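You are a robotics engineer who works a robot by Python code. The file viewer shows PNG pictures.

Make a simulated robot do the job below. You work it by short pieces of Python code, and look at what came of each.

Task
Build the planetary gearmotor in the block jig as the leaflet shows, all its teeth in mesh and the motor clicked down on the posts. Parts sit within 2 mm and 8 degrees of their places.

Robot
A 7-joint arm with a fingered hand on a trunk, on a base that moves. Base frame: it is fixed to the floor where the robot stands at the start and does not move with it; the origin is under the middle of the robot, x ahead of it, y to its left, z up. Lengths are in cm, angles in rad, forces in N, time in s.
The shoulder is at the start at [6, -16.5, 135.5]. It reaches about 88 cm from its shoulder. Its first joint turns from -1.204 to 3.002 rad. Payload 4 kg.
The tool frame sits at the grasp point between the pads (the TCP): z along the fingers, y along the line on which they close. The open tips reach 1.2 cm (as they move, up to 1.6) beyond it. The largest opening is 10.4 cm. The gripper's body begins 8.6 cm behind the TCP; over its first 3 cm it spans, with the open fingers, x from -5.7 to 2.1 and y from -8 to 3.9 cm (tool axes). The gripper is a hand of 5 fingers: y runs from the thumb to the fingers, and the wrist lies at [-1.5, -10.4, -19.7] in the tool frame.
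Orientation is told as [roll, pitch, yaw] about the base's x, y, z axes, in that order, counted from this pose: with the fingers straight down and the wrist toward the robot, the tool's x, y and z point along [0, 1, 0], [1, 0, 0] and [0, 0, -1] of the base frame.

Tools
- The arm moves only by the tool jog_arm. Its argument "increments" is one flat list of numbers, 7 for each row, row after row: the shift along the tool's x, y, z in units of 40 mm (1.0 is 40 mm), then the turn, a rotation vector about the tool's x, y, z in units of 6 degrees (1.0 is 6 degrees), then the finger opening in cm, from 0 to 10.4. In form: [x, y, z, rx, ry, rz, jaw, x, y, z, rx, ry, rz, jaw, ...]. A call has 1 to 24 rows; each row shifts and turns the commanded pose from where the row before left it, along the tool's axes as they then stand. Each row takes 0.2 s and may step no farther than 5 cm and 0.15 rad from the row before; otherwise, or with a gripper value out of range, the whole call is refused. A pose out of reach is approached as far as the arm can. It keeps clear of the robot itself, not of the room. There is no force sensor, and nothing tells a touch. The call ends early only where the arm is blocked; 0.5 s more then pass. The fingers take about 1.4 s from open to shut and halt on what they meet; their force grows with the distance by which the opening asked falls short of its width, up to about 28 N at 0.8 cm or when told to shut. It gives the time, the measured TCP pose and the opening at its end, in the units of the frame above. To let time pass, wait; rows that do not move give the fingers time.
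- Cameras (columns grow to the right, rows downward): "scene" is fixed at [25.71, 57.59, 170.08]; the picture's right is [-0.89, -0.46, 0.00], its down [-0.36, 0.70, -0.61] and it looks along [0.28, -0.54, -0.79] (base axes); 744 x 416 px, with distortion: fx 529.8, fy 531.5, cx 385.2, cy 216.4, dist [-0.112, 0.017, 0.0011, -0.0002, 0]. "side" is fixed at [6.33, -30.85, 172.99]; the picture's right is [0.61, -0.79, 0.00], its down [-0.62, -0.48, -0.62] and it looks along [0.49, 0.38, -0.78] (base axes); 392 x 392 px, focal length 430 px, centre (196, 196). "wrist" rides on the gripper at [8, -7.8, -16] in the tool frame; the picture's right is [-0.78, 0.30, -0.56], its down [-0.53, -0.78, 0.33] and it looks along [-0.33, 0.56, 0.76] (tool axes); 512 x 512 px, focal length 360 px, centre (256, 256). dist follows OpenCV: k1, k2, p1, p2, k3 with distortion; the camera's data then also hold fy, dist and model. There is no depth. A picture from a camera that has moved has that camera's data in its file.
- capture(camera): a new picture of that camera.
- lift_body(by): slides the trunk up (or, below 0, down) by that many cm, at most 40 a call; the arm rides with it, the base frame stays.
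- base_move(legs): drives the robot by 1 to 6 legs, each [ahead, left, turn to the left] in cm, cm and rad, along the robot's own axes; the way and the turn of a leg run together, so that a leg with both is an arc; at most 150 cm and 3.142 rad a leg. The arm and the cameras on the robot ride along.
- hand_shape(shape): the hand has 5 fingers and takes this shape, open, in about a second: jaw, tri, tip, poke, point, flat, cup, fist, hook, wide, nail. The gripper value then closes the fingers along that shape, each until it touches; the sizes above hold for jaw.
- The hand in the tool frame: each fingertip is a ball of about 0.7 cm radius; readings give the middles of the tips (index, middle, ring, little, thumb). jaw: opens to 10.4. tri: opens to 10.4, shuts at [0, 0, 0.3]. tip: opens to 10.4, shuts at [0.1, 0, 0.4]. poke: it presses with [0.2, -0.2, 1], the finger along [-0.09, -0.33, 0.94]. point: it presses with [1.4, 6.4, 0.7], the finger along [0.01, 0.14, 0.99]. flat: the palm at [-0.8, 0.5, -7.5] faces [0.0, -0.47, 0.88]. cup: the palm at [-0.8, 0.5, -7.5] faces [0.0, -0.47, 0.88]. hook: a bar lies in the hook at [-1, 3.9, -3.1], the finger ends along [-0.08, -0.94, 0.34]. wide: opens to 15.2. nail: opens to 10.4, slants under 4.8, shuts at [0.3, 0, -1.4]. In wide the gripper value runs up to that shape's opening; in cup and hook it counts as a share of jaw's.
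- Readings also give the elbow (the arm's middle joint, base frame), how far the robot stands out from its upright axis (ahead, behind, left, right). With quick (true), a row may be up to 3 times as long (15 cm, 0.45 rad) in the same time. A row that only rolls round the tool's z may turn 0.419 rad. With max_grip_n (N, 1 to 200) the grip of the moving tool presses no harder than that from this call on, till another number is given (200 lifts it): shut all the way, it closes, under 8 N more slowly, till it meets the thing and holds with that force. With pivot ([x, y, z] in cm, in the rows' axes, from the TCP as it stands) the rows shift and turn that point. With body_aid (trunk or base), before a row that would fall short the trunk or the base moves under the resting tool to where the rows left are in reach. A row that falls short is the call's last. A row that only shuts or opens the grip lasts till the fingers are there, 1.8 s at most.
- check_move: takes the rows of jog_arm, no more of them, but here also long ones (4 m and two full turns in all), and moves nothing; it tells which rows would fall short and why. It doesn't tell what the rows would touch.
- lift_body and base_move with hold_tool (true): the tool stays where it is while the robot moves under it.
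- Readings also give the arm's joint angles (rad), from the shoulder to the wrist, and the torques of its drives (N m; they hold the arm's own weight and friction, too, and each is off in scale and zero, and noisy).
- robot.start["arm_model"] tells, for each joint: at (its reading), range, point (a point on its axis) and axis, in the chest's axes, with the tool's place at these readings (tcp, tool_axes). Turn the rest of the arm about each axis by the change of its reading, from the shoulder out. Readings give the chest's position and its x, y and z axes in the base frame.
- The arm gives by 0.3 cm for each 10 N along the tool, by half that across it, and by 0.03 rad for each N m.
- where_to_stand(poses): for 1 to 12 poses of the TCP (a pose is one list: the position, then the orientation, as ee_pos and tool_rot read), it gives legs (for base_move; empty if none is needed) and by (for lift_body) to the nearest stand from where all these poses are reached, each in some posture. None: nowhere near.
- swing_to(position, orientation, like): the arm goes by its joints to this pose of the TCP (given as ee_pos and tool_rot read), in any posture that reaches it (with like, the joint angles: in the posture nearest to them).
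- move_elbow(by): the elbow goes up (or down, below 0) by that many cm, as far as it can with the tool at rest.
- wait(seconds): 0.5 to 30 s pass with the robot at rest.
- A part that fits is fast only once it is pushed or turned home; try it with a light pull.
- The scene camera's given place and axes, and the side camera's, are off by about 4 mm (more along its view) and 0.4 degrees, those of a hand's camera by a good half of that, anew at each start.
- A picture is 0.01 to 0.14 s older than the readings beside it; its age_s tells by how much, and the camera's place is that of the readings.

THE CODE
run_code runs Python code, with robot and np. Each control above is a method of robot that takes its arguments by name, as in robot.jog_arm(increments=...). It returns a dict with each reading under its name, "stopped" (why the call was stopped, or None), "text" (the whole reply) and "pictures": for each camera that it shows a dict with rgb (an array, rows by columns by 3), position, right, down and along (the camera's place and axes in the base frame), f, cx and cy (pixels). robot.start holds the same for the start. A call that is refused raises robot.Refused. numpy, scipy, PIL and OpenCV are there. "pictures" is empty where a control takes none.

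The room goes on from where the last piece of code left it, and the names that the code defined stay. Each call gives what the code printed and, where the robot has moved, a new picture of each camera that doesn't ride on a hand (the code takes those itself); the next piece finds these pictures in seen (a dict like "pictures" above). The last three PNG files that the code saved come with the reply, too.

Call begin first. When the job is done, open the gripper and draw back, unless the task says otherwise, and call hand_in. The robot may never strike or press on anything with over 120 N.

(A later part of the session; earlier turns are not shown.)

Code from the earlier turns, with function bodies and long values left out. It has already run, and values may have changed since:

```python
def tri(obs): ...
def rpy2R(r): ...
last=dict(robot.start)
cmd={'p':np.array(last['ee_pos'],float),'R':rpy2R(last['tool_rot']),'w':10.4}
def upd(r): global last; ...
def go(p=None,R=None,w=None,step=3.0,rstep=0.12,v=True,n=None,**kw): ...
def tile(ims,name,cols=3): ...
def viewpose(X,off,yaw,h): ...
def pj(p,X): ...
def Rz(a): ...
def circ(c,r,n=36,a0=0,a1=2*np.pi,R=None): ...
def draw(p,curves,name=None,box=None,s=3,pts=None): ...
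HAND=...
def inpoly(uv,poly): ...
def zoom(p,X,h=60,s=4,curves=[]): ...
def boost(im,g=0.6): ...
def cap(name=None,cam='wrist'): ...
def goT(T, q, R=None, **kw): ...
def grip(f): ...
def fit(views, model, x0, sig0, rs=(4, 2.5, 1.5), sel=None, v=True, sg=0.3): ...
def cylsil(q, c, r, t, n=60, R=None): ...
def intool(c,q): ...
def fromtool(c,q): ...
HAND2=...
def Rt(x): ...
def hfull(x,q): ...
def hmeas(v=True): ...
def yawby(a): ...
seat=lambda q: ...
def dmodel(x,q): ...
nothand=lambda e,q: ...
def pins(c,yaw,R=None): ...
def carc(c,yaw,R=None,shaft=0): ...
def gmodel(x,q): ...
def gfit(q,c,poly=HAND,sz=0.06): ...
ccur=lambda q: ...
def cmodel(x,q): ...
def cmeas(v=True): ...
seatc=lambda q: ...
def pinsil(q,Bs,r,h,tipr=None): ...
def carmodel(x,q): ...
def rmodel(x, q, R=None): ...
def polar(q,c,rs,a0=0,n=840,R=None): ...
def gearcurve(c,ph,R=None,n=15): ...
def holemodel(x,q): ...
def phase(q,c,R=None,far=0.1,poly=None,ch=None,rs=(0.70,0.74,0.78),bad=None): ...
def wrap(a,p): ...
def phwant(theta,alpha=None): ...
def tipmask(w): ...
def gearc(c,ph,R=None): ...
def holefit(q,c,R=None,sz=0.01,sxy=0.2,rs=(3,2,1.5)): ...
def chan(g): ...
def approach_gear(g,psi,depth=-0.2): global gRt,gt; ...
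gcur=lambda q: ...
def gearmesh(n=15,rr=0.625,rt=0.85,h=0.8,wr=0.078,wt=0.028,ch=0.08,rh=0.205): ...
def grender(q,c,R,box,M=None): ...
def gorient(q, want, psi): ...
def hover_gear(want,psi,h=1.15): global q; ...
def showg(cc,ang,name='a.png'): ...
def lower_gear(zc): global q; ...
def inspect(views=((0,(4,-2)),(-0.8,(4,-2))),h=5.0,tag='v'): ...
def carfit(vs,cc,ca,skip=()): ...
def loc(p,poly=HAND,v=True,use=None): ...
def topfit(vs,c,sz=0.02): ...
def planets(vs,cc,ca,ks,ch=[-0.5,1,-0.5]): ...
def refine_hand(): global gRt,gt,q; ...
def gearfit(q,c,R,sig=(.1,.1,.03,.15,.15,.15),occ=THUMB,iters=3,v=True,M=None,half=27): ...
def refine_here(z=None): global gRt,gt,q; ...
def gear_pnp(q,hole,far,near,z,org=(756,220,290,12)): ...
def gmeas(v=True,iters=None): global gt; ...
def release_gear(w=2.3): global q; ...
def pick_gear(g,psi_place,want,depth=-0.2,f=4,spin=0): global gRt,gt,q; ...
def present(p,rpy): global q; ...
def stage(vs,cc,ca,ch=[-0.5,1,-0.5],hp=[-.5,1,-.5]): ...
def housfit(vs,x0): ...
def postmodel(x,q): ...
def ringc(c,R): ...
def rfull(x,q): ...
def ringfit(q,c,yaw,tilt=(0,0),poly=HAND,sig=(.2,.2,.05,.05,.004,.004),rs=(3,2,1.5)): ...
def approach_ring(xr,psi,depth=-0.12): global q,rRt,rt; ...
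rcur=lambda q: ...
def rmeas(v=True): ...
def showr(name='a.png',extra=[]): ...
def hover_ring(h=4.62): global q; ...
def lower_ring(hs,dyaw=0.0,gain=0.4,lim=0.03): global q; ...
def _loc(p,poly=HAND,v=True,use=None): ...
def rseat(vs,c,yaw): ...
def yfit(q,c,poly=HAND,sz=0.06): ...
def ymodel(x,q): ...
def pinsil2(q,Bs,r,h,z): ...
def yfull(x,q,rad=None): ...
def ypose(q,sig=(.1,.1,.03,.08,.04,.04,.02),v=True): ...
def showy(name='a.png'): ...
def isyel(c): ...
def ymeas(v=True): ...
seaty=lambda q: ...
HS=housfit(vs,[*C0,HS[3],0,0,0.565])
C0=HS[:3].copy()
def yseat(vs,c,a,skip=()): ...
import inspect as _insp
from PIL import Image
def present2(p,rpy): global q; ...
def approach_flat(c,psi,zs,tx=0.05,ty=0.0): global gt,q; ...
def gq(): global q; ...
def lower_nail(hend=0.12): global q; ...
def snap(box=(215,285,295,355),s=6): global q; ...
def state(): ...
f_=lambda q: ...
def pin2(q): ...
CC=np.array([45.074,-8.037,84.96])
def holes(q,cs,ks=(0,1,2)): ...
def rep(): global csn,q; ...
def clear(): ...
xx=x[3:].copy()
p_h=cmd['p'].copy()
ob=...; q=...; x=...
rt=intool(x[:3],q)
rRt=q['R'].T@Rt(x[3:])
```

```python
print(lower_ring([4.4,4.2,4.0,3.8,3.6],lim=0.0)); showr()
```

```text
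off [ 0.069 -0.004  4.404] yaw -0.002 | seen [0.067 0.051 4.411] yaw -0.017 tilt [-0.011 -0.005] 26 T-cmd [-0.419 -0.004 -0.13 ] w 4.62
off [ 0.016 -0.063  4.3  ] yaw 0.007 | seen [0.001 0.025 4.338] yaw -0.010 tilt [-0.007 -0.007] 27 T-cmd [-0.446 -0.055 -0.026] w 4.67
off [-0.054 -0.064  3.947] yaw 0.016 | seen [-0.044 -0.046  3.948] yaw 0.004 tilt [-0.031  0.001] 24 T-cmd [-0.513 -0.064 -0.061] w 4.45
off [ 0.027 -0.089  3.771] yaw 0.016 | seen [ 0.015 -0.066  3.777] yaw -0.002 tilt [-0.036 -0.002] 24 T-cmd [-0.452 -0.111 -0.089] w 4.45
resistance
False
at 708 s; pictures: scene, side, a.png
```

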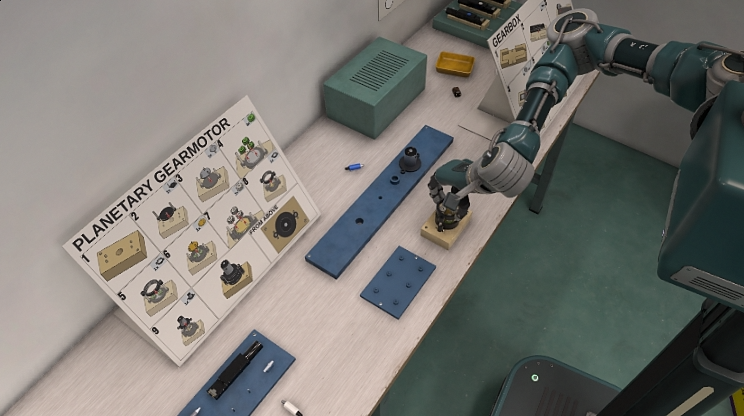

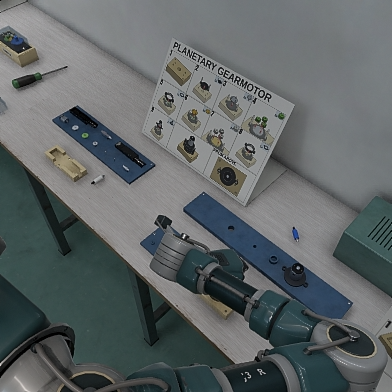

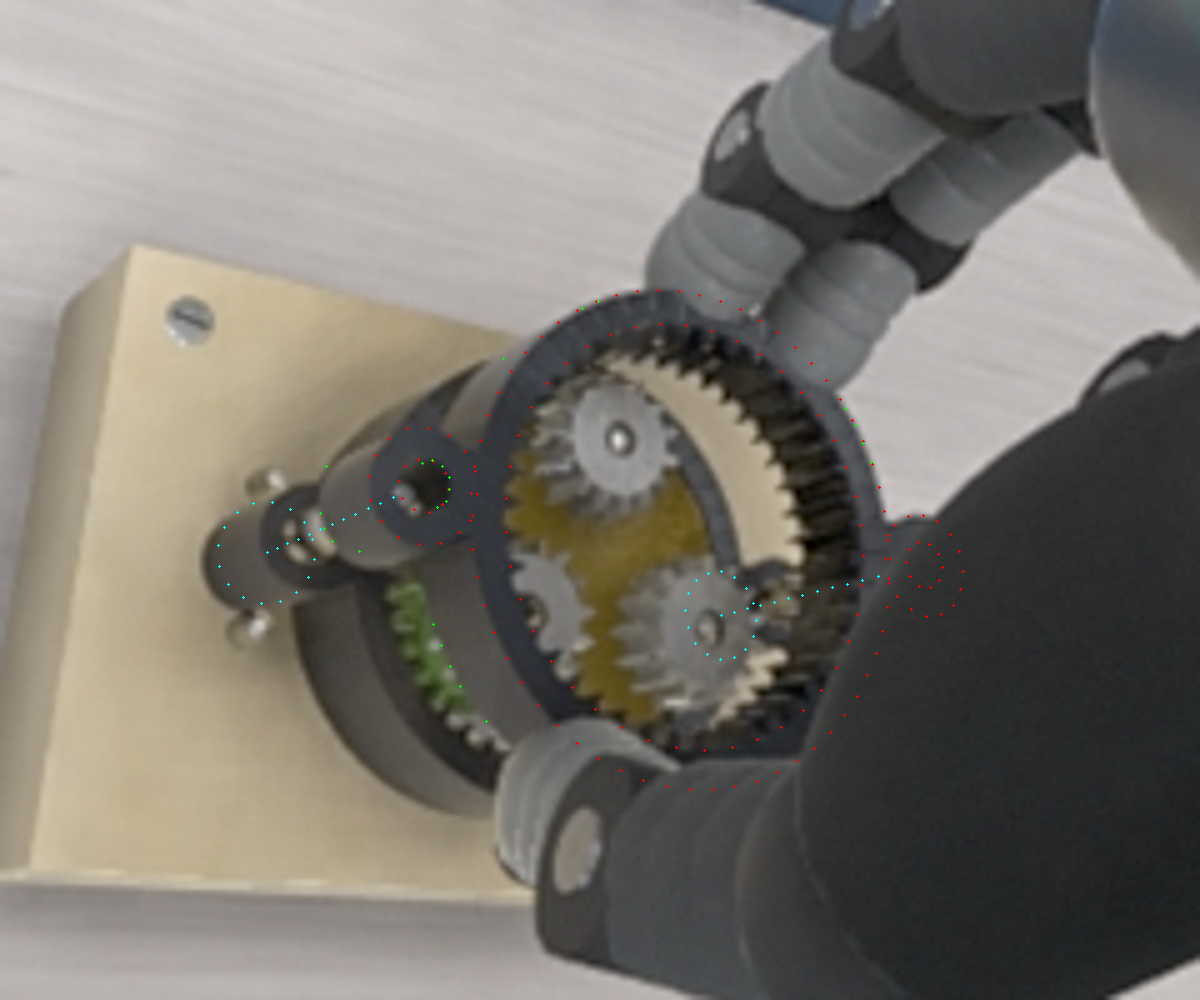

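```python
ims=[]
for h in (3.6,3.45,3.3,3.15,3.0,2.8):
    e=C0+[0,0,h]-(q['c']+q['x'][:3])/2; e[:2]*=0.3; e[2]=max(e[2],-0.22)
    go(cmd['p']+e,v=False); q=rmeas(); ims.append(boost(draw(q,[],box=(160,250,310,390),s=3.6),.7))
    if (q['T']-q['cp'])[2]>0.02 or last['width']<4.2: print('stop'); break
tile(ims,'b.png',3); showr()
```

```text
off [-0.051 -0.061  3.62 ] yaw 0.016 | seen [-0.042 -0.067  3.63 ] yaw -0.001 tilt [-0.032  0.033] 28 T-cmd [-0.524 -0.106 -0.067] w 4.45
off [ 0.037 -0.059  3.39 ] yaw 0.016 | seen [ 0.045 -0.048  3.388] yaw 0.002 tilt [-0.032  0.005] 23 T-cmd [-0.45  -0.123 -0.122] w 4.44
off [0.025 0.013 3.377] yaw 0.016 | seen [ 0.037 -0.002  3.382] yaw 0.018 tilt [-0.008  0.011] 21 T-cmd [-0.449 -0.067 -0.046] w 4.34
off [ 0.002 -0.008  3.168] yaw 0.016 | seen [ 0.073 -0.111  3.17 ] yaw 0.008 tilt [-0.019  0.043] 20 T-cmd [-0.463 -0.086 -0.034] w 4.34
off [0.011 0.036 3.085] yaw 0.015 | seen [0.057 0.    3.101] yaw 0.014 tilt [-0.041 -0.045] 17 T-cmd [-0.443 -0.06   0.052] w 4.33
stop
at 711 s; pictures: scene, side, b.png, a.png
```

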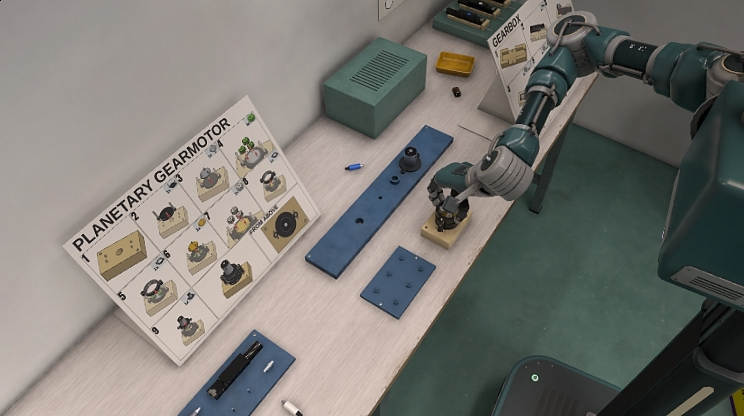

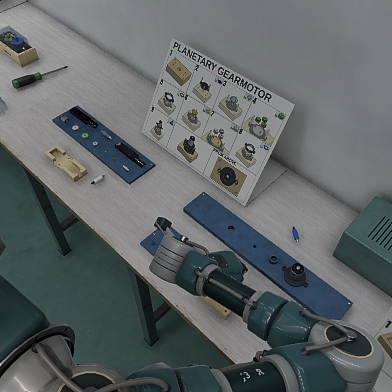

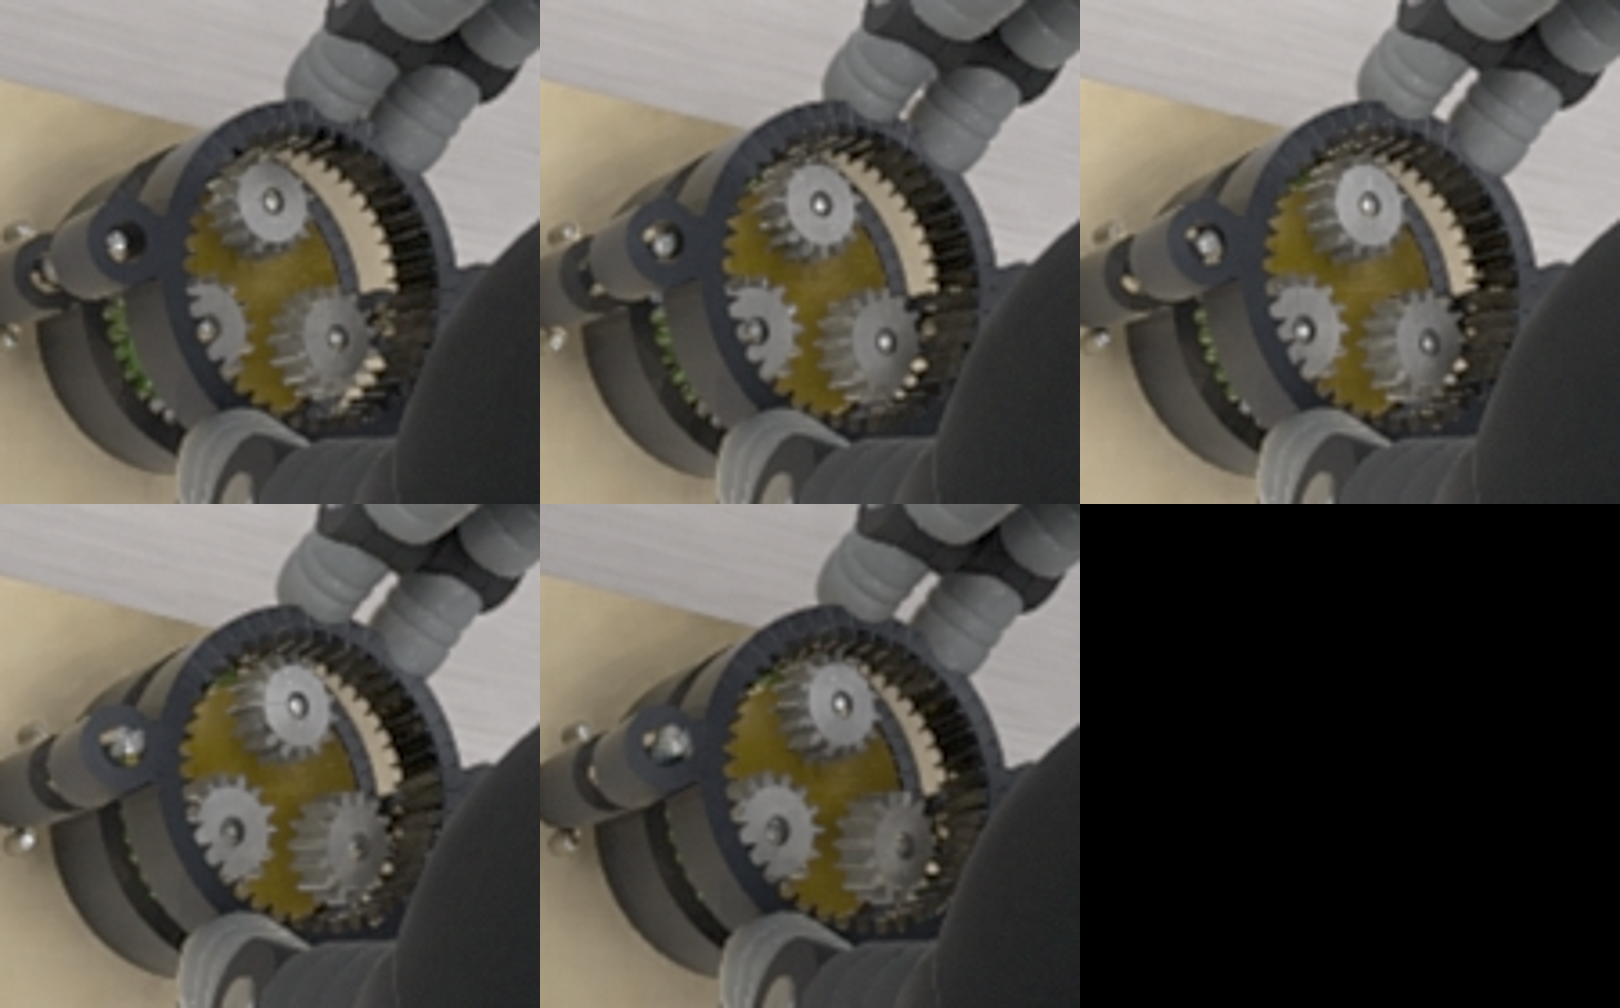

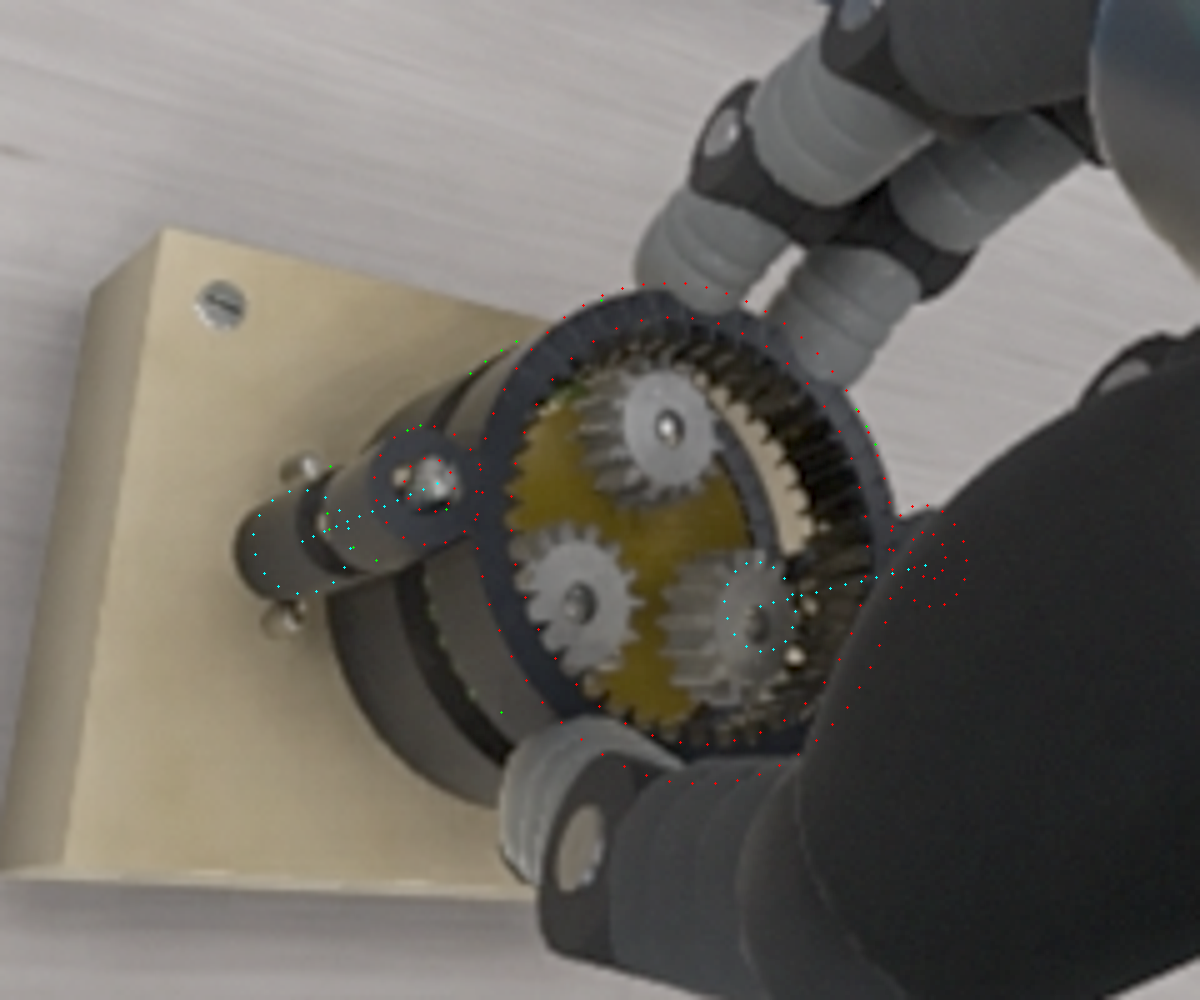

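```python
go(cmd['p']+[0,0,0.1],v=False); go(w=5.3,v=False); upd(robot.wait(seconds=0.6)); q=loc(cap(),poly=HAND2,v=False); a=boost(draw(q,[],box=(160,250,310,390),s=3.6),.7)
go(w=6.2,v=False); go(cmd['p']+[0,0,1.5],step=0.5,v=False); go([cmd['p'][0],cmd['p'][1],89.5],step=1,v=False); go(w=4.6,v=False)
vs=inspect(h=5.8,views=((-0.8,(4,-2)),(0,(4,-2)),(0.6,(4,-2))))
xr2=rseat(vs,C0+[0,0,2.35],HS[3])
tile([a]+[boost(zoom(v,CC,h=68,s=4,curves=[ringc(C0+[0,0,2.35],Rz(HS[3]))]),.7) for v in vs],'a.png',2)
```

```text
fit [44.984 -8.074 85.759  1.468  0.004 -0.005] n 56 med 0.06 sd [0.008 0.013 0.013 0.01  0.014 0.011]
at 722 s; pictures: scene, side, a.png
```

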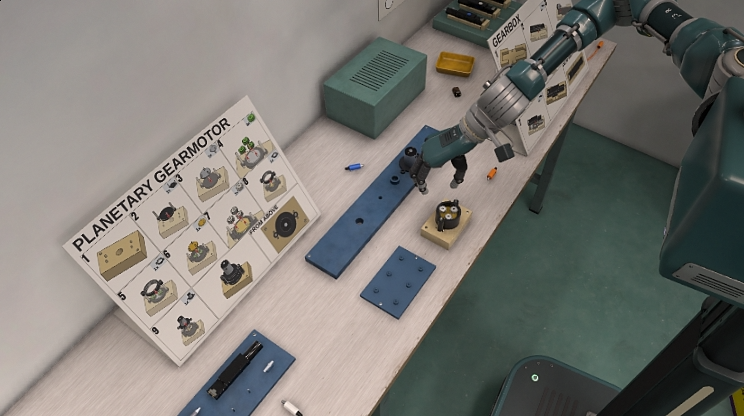

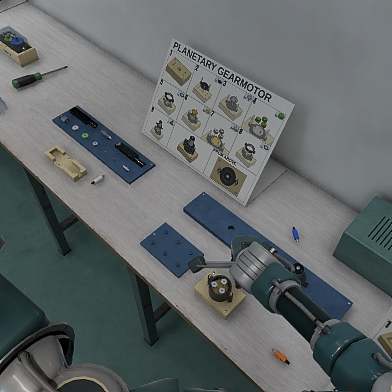

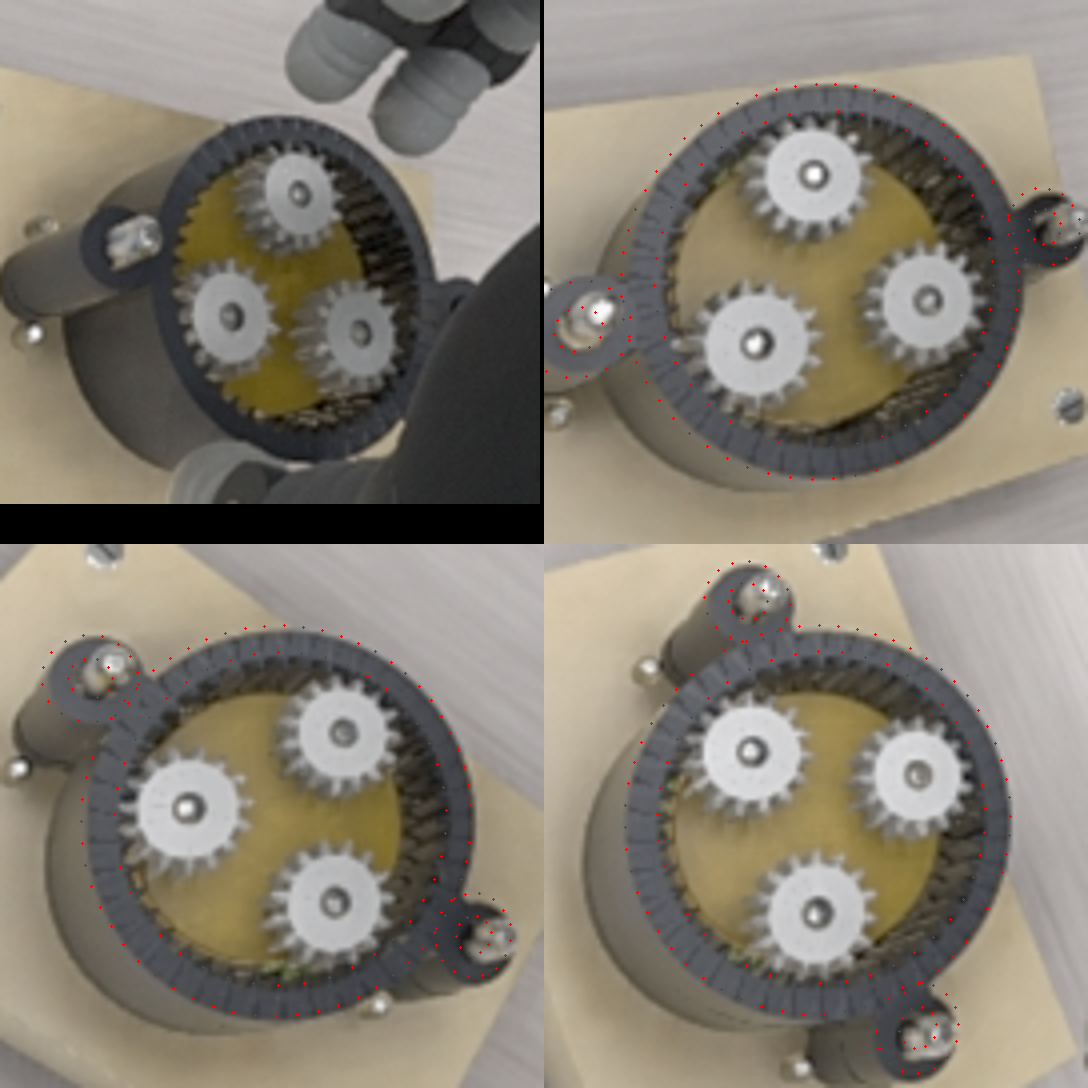

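```python
vsB=vs
cs4,CA4,phs4=stage(vs,np.array([44.98,-8.06,84.93]),-0.06,ch=[0,0,1],hp=np.ones(3)/1.7); print('mismatch',wrap(phs4-phwant(CA4),24))
M0=np.array([59.2,-20,84.5]); vm=[]
go([cmd['p'][0],cmd['p'][1],92],v=False)
for yaw,off,h in ((0.3,(4,-2),7),(-0.3,(4,-2),7),(-0.9,(4,-2),7),(-0.4,(3,2),7)):
    p,R=viewpose(M0,off,yaw,h); go(p,R,v=False); clear(); vm.append(loc(cap(),v=True))
tile([boost(zoom(v,M0,h=90,s=4),.6) for v in vm],'a.png',2)
```

```text
centres [[46.347 -8.132 85.708]
 [44.462 -6.797 85.7  ]
 [44.24  -9.093 85.7  ]] ctr [45.016 -8.007 85.703] radii [1.336 1.331 1.335] angle -0.095 phases [  9.1  -6.1 -11.2] want -6.8
mismatch [-8.097  0.682 -4.38 ]
wrist [ 52.407 -27.841 111.071] elbow [ 27.35 -43.05 124.42] min dist 10.5 [ 48.951 -29.939 112.913] [ 50.4 -38.  106.3]
loc n 56 T [ 61.879 -23.442  91.334] rpy [-0.006  0.003  0.302] T-cmd [-0.414 -0.211 -0.166] sd [0.05  0.058 0.07 ]
wrist [ 49.02  -22.983 111.153] elbow [ 27.27 -43.35 123.13] min dist 14.3 [ 44.52  -27.197 113.631] [ 50.4 -38.  106.3]
loc n 41 T [ 59.488 -24.491  91.489] rpy [ 0.003 -0.002 -0.3  ] T-cmd [-0.441 -0.078 -0.011] sd [0.051 0.08  0.077]
wrist [ 49.182 -16.971 111.039] elbow [ 29.95 -40.33 121.71] min dist 17.2 [ 41.224 -26.637 115.454] [ 50.4 -38.  106.3]
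loc n 82 T [ 56.914 -24.159  91.353] rpy [ 0.001 -0.006 -0.9  ] T-cmd [-0.395 -0.106 -0.147] sd [0.044 0.049 0.023]
wrist [ 45.544 -19.276 111.18 ] elbow [ 26.91 -42.8  122.41] min dist 17.3 [ 50.868 -20.773 100.811] [ 47.797 -37.731 101.579]
loc n 35 T [ 55.64  -22.075  91.43 ] rpy [-0.005 -0.001 -0.405] T-cmd [-0.55  -0.091 -0.07 ] sd [0.055 0.08  0.075]
at 730 s; pictures: scene, side, a.png
```

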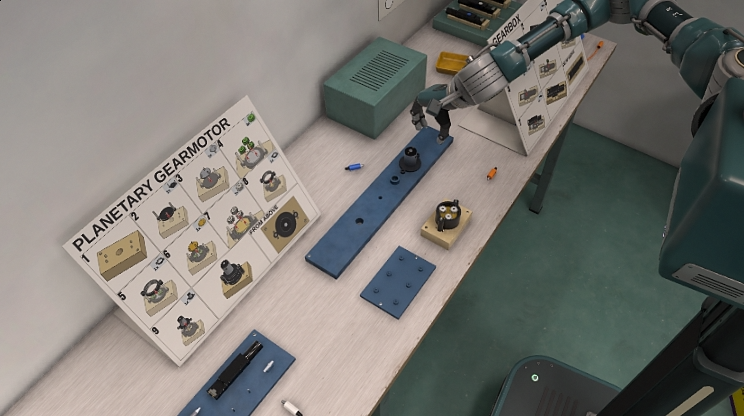

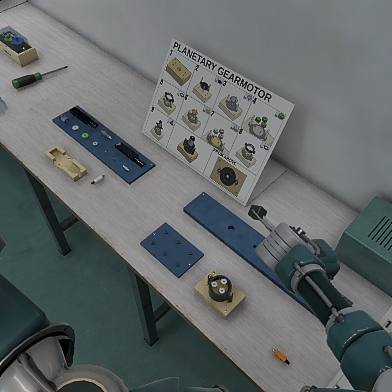

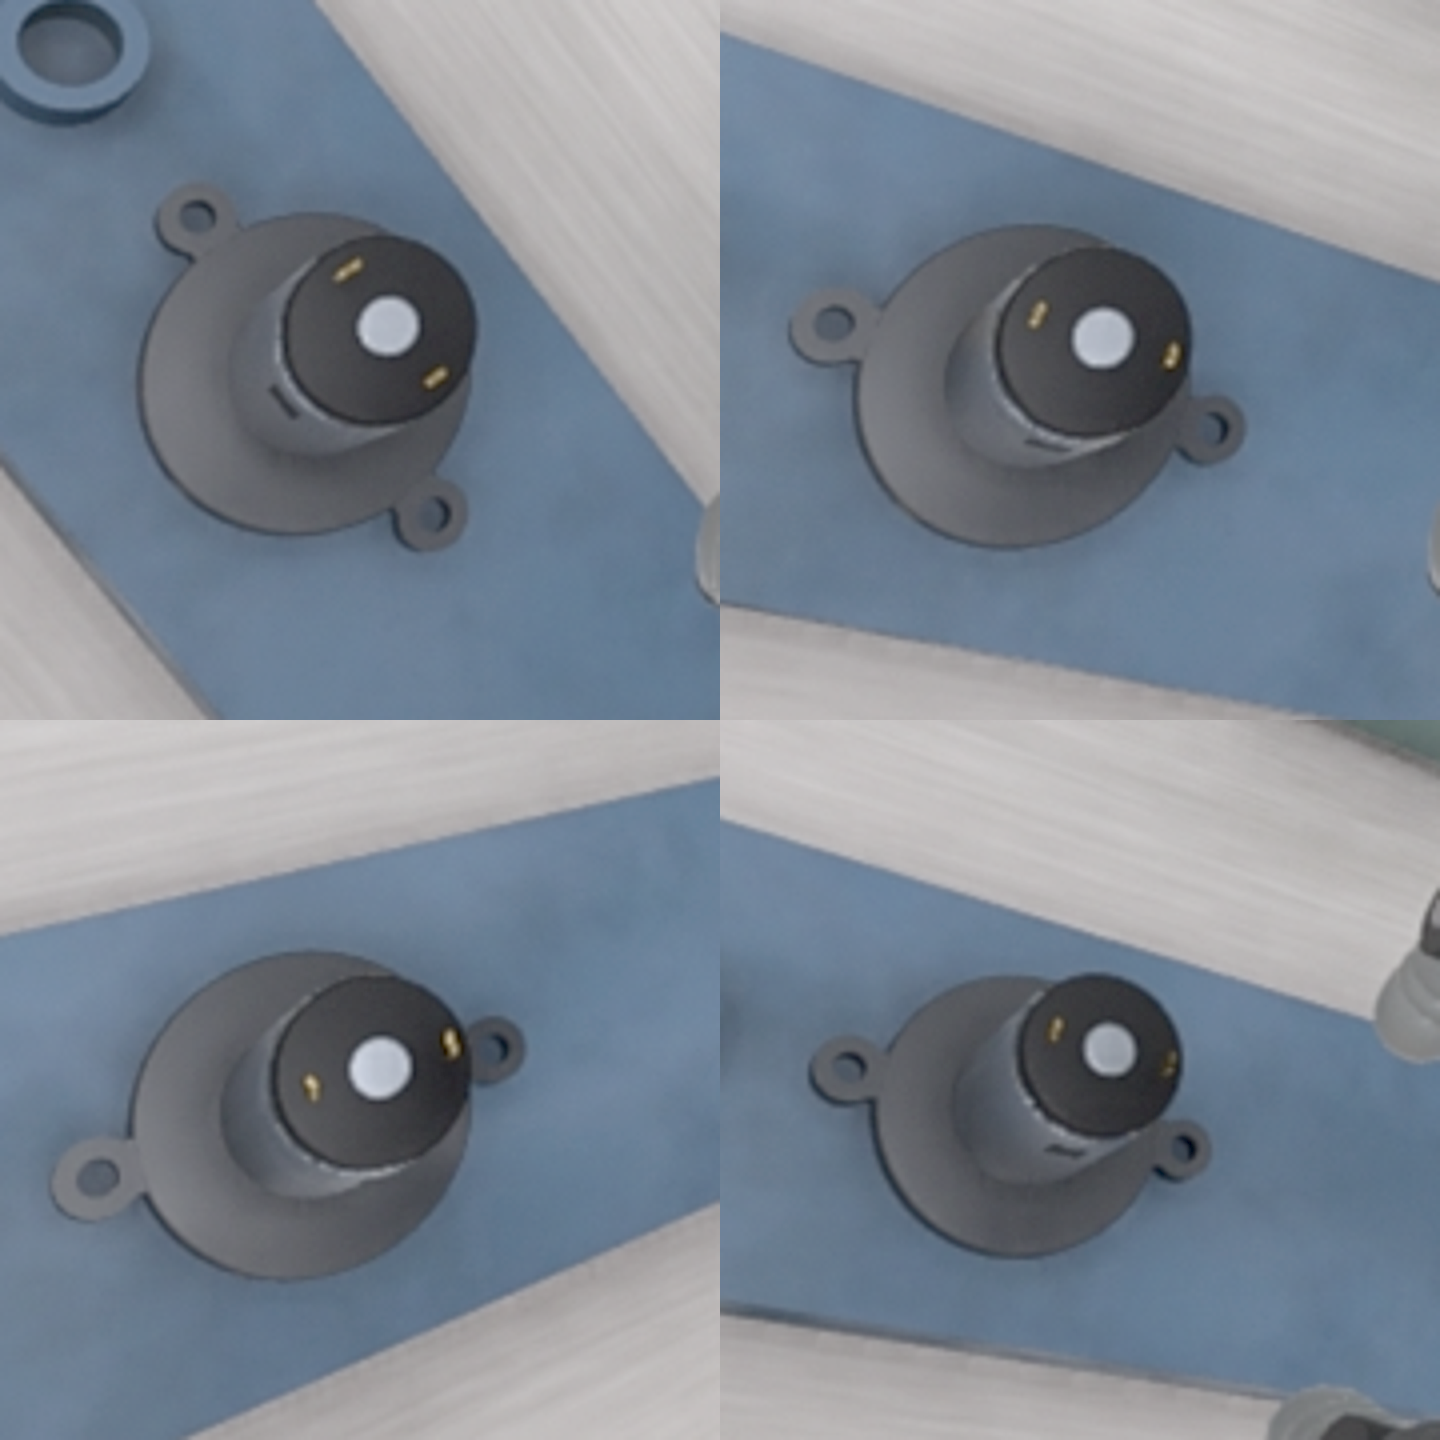

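```python
def uvz(v,px,i):
    u,w=pj(v,M0)[0]; ox,oy=(i%2)*720,(i//2)*720
    return ((px[0]-ox+.5)/4-.5+int(u)-90,(px[1]-oy+.5)/4-.5+int(w)-90)
for nm,pp in (('ear1',[(198,216),(833,323),(98,1178),(849,1067)]),('ear2',[(434,515),(1213,429),(494,1050),(1183,1148)]),('boss',[(389,326),(1103,338),(380,1068),(1110,1049)]),('t1',[(348,269),(1038,315),(312,1087),(1056,1028)])):
    print(nm,tri([(v,uvz(v,p,i)) for i,(v,p) in enumerate(zip(vm,pp))]))
```

```text
ear1 (array([ 59.611, -16.66 ,  82.431]), [0.015, 0.014, 0.038, 0.015])
ear2 (array([ 58.901, -22.799,  82.395]), [0.007, 0.005, 0.016, 0.011])
boss (array([ 59.253, -19.734,  86.354]), [0.014, 0.013, 0.016, 0.004])
t1 (array([ 59.366, -18.762,  86.565]), [0.042, 0.016, 0.034, 0.017])
at 730 s; pictures: none, as the robot has not moved
```

```python
W3=np.ones(3)/1.7
def mparts(c,R,G,q):
    Rf,t,hc,Rc,hb,rb,re,rh,ze=G; z=R[:,2]; P_=[]
    cam=q['position']
    def hidden(X):
        # hidden by the can?
        out=np.zeros(len(X),bool)
        for s in np.linspace(0.01,0.3,40):
            Y=X+(cam-X)*s-c; h=Y@z; out|=(h>0)&(h<hc+0.1)&(np.linalg.norm(Y-h[:,None]*z,axis=1)<Rc+0.15)
        return out
    X,N,near=cylsil(q,c,Rf,t,72,R=R); P_.append((X,N,W3,(abs(N@R[:,0])<0.95)&~hidden(X),0))
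    for s in (1,-1):
        e=c+s*3.1*R[:,0]+ze*z
        X,N,near=cylsil(q,e,re,t,20,R=R); P_.append((X,N,W3,(s*N@R[:,0]>-0.4)&~hidden(X),1))
        X,N=circ(e,rh,14,R=R); far=((cam-X)*N).sum(1)<-1; P_.append((X,N,W3,far&~hidden(X),2))
    X,N=circ(c+hc*z,Rc,40,R=R); far=((cam-X)*N).sum(1)<0; P_.append((X,N,W3,far,3))
    X,N=circ(c+hb*z,rb,20,R=R); P_.append((X,N,-W3,np.ones(20,bool),4))
    return np.vstack([p[0] for p in P_]),np.vstack([p[1] for p in P_]),np.vstack([np.tile(p[2],(len(p[0]),1)) for p in P_]),np.concatenate([p[3] for p in P_]),np.concatenate([np.full(len(p[0]),p[4]) for p in P_])
mm=lambda x,q:mparts(x[:3],Rz(x[3]),x[4:],q)[:4]
xm,ob=fit(vm,mm,[59.255,-19.73,82.41,1.4556,2.6,0.25,3.8,1.3,3.94,0.4,0.58,0.26,0],[.1,.1,.1,.02,.1,.1,.2,.1,.1,.05,.05,.05,.02],rs=(3,2,1.5),sel=nothand)
def motc(c,R,G):
    Rf,t,hc,Rc,hb,rb,re,rh,ze=G; z=R[:,2]
    return np.vstack([circ(c,Rf,60,R=R)[0],circ(c,Rc,24,R=R)[0],circ(c+hc*z,Rc,36,R=R)[0],circ(c+hb*z,rb,14,R=R)[0]]+[circ(c+s*3.1*R[:,0],r,n,R=R)[0] for s in (1,-1) for r,n in ((re,16),(rh,10))])
tile([boost(draw(v,[motc(xm[:3],Rz(xm[3]),xm[4:])],box=(*(pj(v,M0)[0]-72),*(pj(v,M0)[0]+72)),s=5,pts=o[1]),.6) for v,o in zip(vm,ob)],'a.png',2)
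```

```text
fit [ 59.263 -19.734  82.32    1.458   2.599   0.375   3.79    1.354   4.013   0.402   0.585   0.299   0.007] n 495 med 0.16 sd [0.003 0.004 0.022 0.001 0.003 0.032 0.027 0.007 0.022 0.003 0.005 0.006 0.014]
at 730 s; pictures: a.png
```

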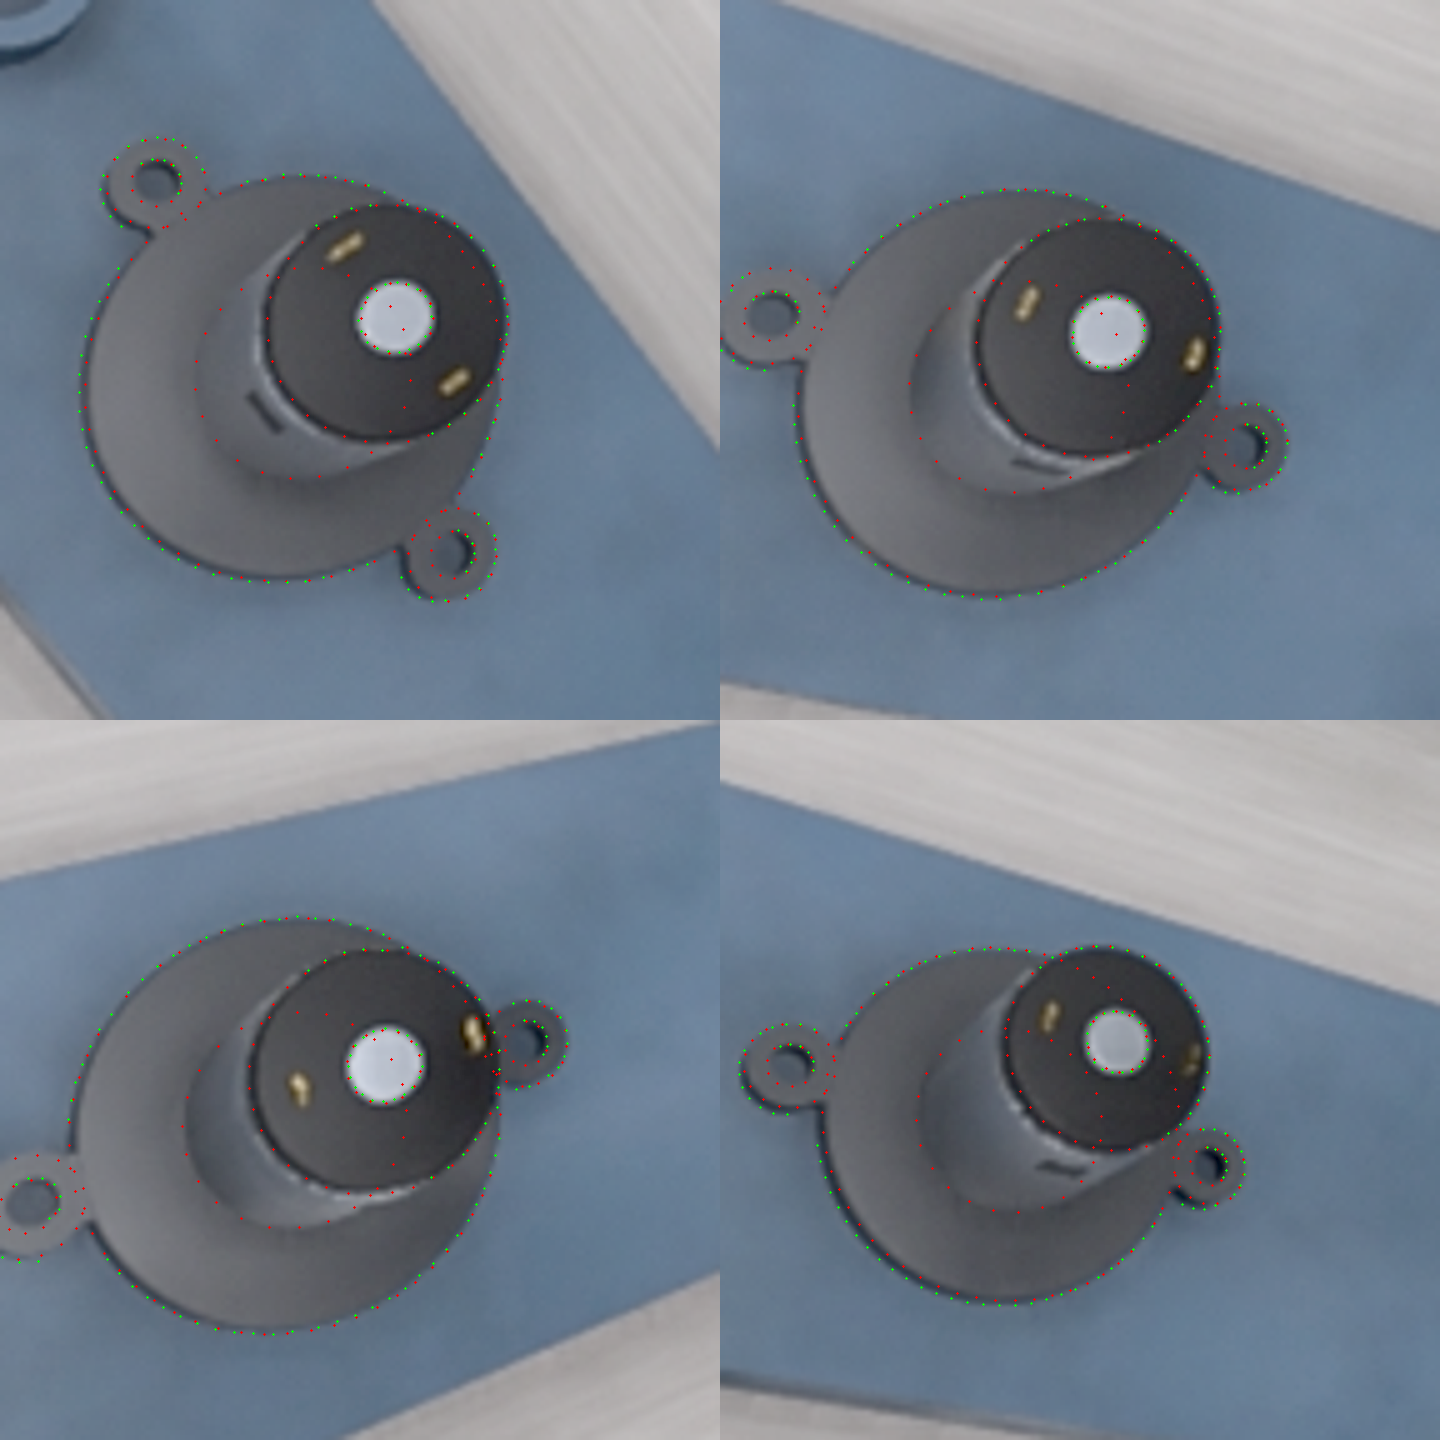

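```python
MG=xm[4:].copy(); MG[-1]=0
def mfit(q,c,R,sig=(.15,.15,.03,.03,.003,.003),rs=(3,2,1.5),poly=None,skip=()):
    yaw=np.arctan2(R[1,0]-R[0,1],R[0,0]+R[1,1]); tl=(-R[1,2],R[0,2])
    def m(x,q):
        X,N,pol,val,lab=mparts(x[:3],Rt(x[3:]),MG,q); return X,N,pol,val&~np.isin(lab,skip)
    x,ob=fit([q],m,[*c,yaw,*tl],sig,rs=rs,sel=lambda e,q:~inpoly(e['uv'],HANDM if poly is None else poly),v=False); return x,ob
psi=xm[3]-np.pi/2; R=rpy2R([0,0,psi]); tgt=np.array([0,0,1.75]); c=xm[:3]
go(c+[0.4,0.1,9],R,w=4.6,v=False); go(c+[0.4,0.1,6.0],step=1.5,v=False); q=loc(cap(),v=True); print(intool(c,q))
goT(c-R@tgt+[0,0,0.1],q,R,step=0.7,v=False); q=loc(cap(),v=True); print(intool(c,q),last['fingertips']); clear()
Image.fromarray(boost(draw(q,[motc(c,Rz(xm[3]),MG),],box=(130,200,370,440),s=5),.6)).save('a.png')
```

```text
loc n 56 T [ 59.369 -19.772  88.179] rpy [-0.     0.003 -0.117] T-cmd [-0.294 -0.138 -0.142] sd [0.041 0.04  0.029]
[ 0.027 -0.093  5.859]
loc n 52 T [ 59.143 -19.694  84.22 ] rpy [-0.006 -0.002 -0.11 ] T-cmd [-0.414 -0.098 -0.092] sd [0.035 0.034 0.027]
[-0.015  0.12   1.9  ] [[0.98, 2.99, 0.42], [-0.78, 3.0, 0.47], [-2.48, -0.7, -5.44], [-3.66, -0.82, -6.27], [0.04, -3.15, 0.3]]
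wrist [ 48.698 -19.914 103.905] elbow [ 29.39 -40.68 119.53] min dist 13.9 [ 42.04  -27.075 109.293] [ 49.285 -37.885 104.277]
at 733 s; pictures: scene, side, a.png
```

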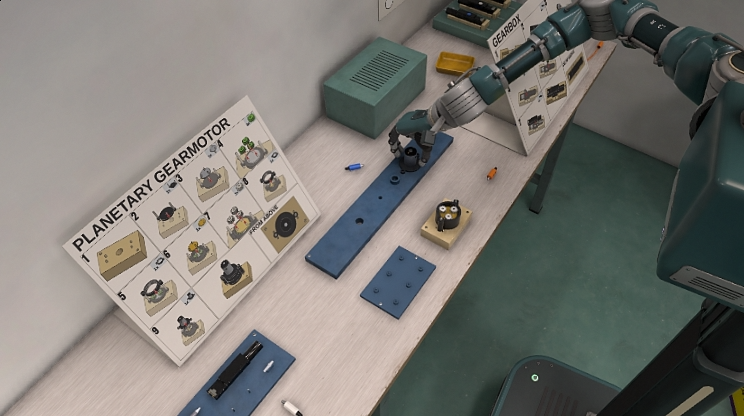

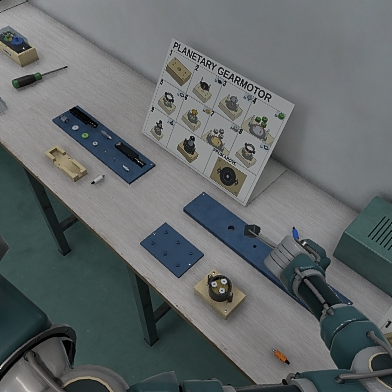

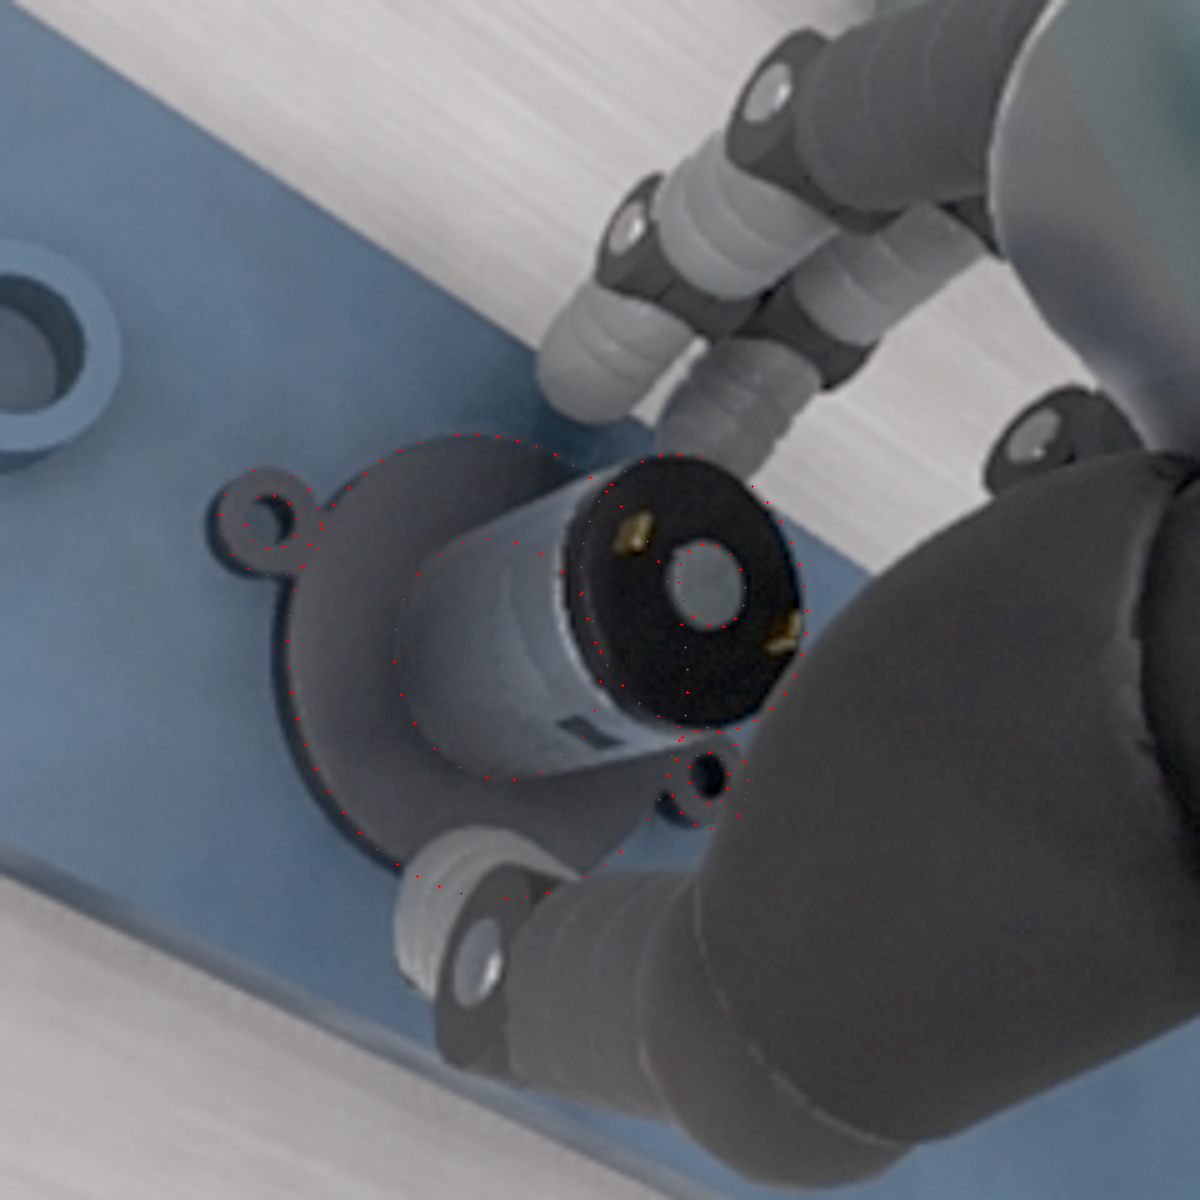

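```python
HANDM=np.array([(234,300),(234,262),(285,200),(335,180),(390,178),(512,255),(512,512),(410,512),(380,410),(295,450),(205,425),(205,352),(226,338),(252,338),(266,358),(277,358),(290,322),(296,300),(280,288),(262,288),(256,304)])
tgt=np.array([0.04,0.1,1.75])
for it in range(6):
    q=loc(cap(),v=False); x,ob=mfit(q,c,Rz(xm[3])); e=intool(x[:3],q)-tgt; print('err',e,'seen',x[:4]-xm[:4],len(ob[0][0]),q['T']-q['cp'])
    if abs(e[2])<0.1 and abs(e[0])<0.05 and abs(e[1])<0.06: break
    go(cmd['p']+0.7*q['R']@e,v=False)
mt=intool(x[:3],q); mRt=q['R'].T@Rt(x[3:])
go(w=3.1,v=False,max_grip_n=8); grip(8); upd(robot.wait(seconds=0.6))
q=loc(cap(),poly=HAND,v=False); x,ob=mfit(q,fromtool(mt,q),q['R']@mRt,sig=(.15,.15,.03,.04,.03,.03)); print('after',x,intool(x[:3],q),last['width'],q['T']-q['cp'])
Image.fromarray(boost(draw(q,[motc(x[:3],Rt(x[3:]),MG)],box=(130,200,370,440),s=5,pts=ob[0][1]),.6)).save('a.png')
```

```text
err [-0.039  0.021  0.177] seen [ 0.002  0.017 -0.026 -0.007] 86 [-0.415 -0.096 -0.091]
err [-0.018  0.     0.011] seen [-0.004  0.021 -0.026 -0.006] 82 [-0.415 -0.086 -0.133]
grip 8 w 2.45 [[0.9, 1.71, 0.44], [-0.77, 1.77, 0.27], [-2.54, -0.74, -5.69], [-3.64, -0.82, -6.34], [-0.03, -1.89, 0.14]] None
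after [ 59.215 -19.728  82.348   1.455  -0.011   0.002] [0.001 0.049 1.788] 2.09 [-0.405 -0.087 -0.052]
at 737 s; pictures: scene, side, a.png
```

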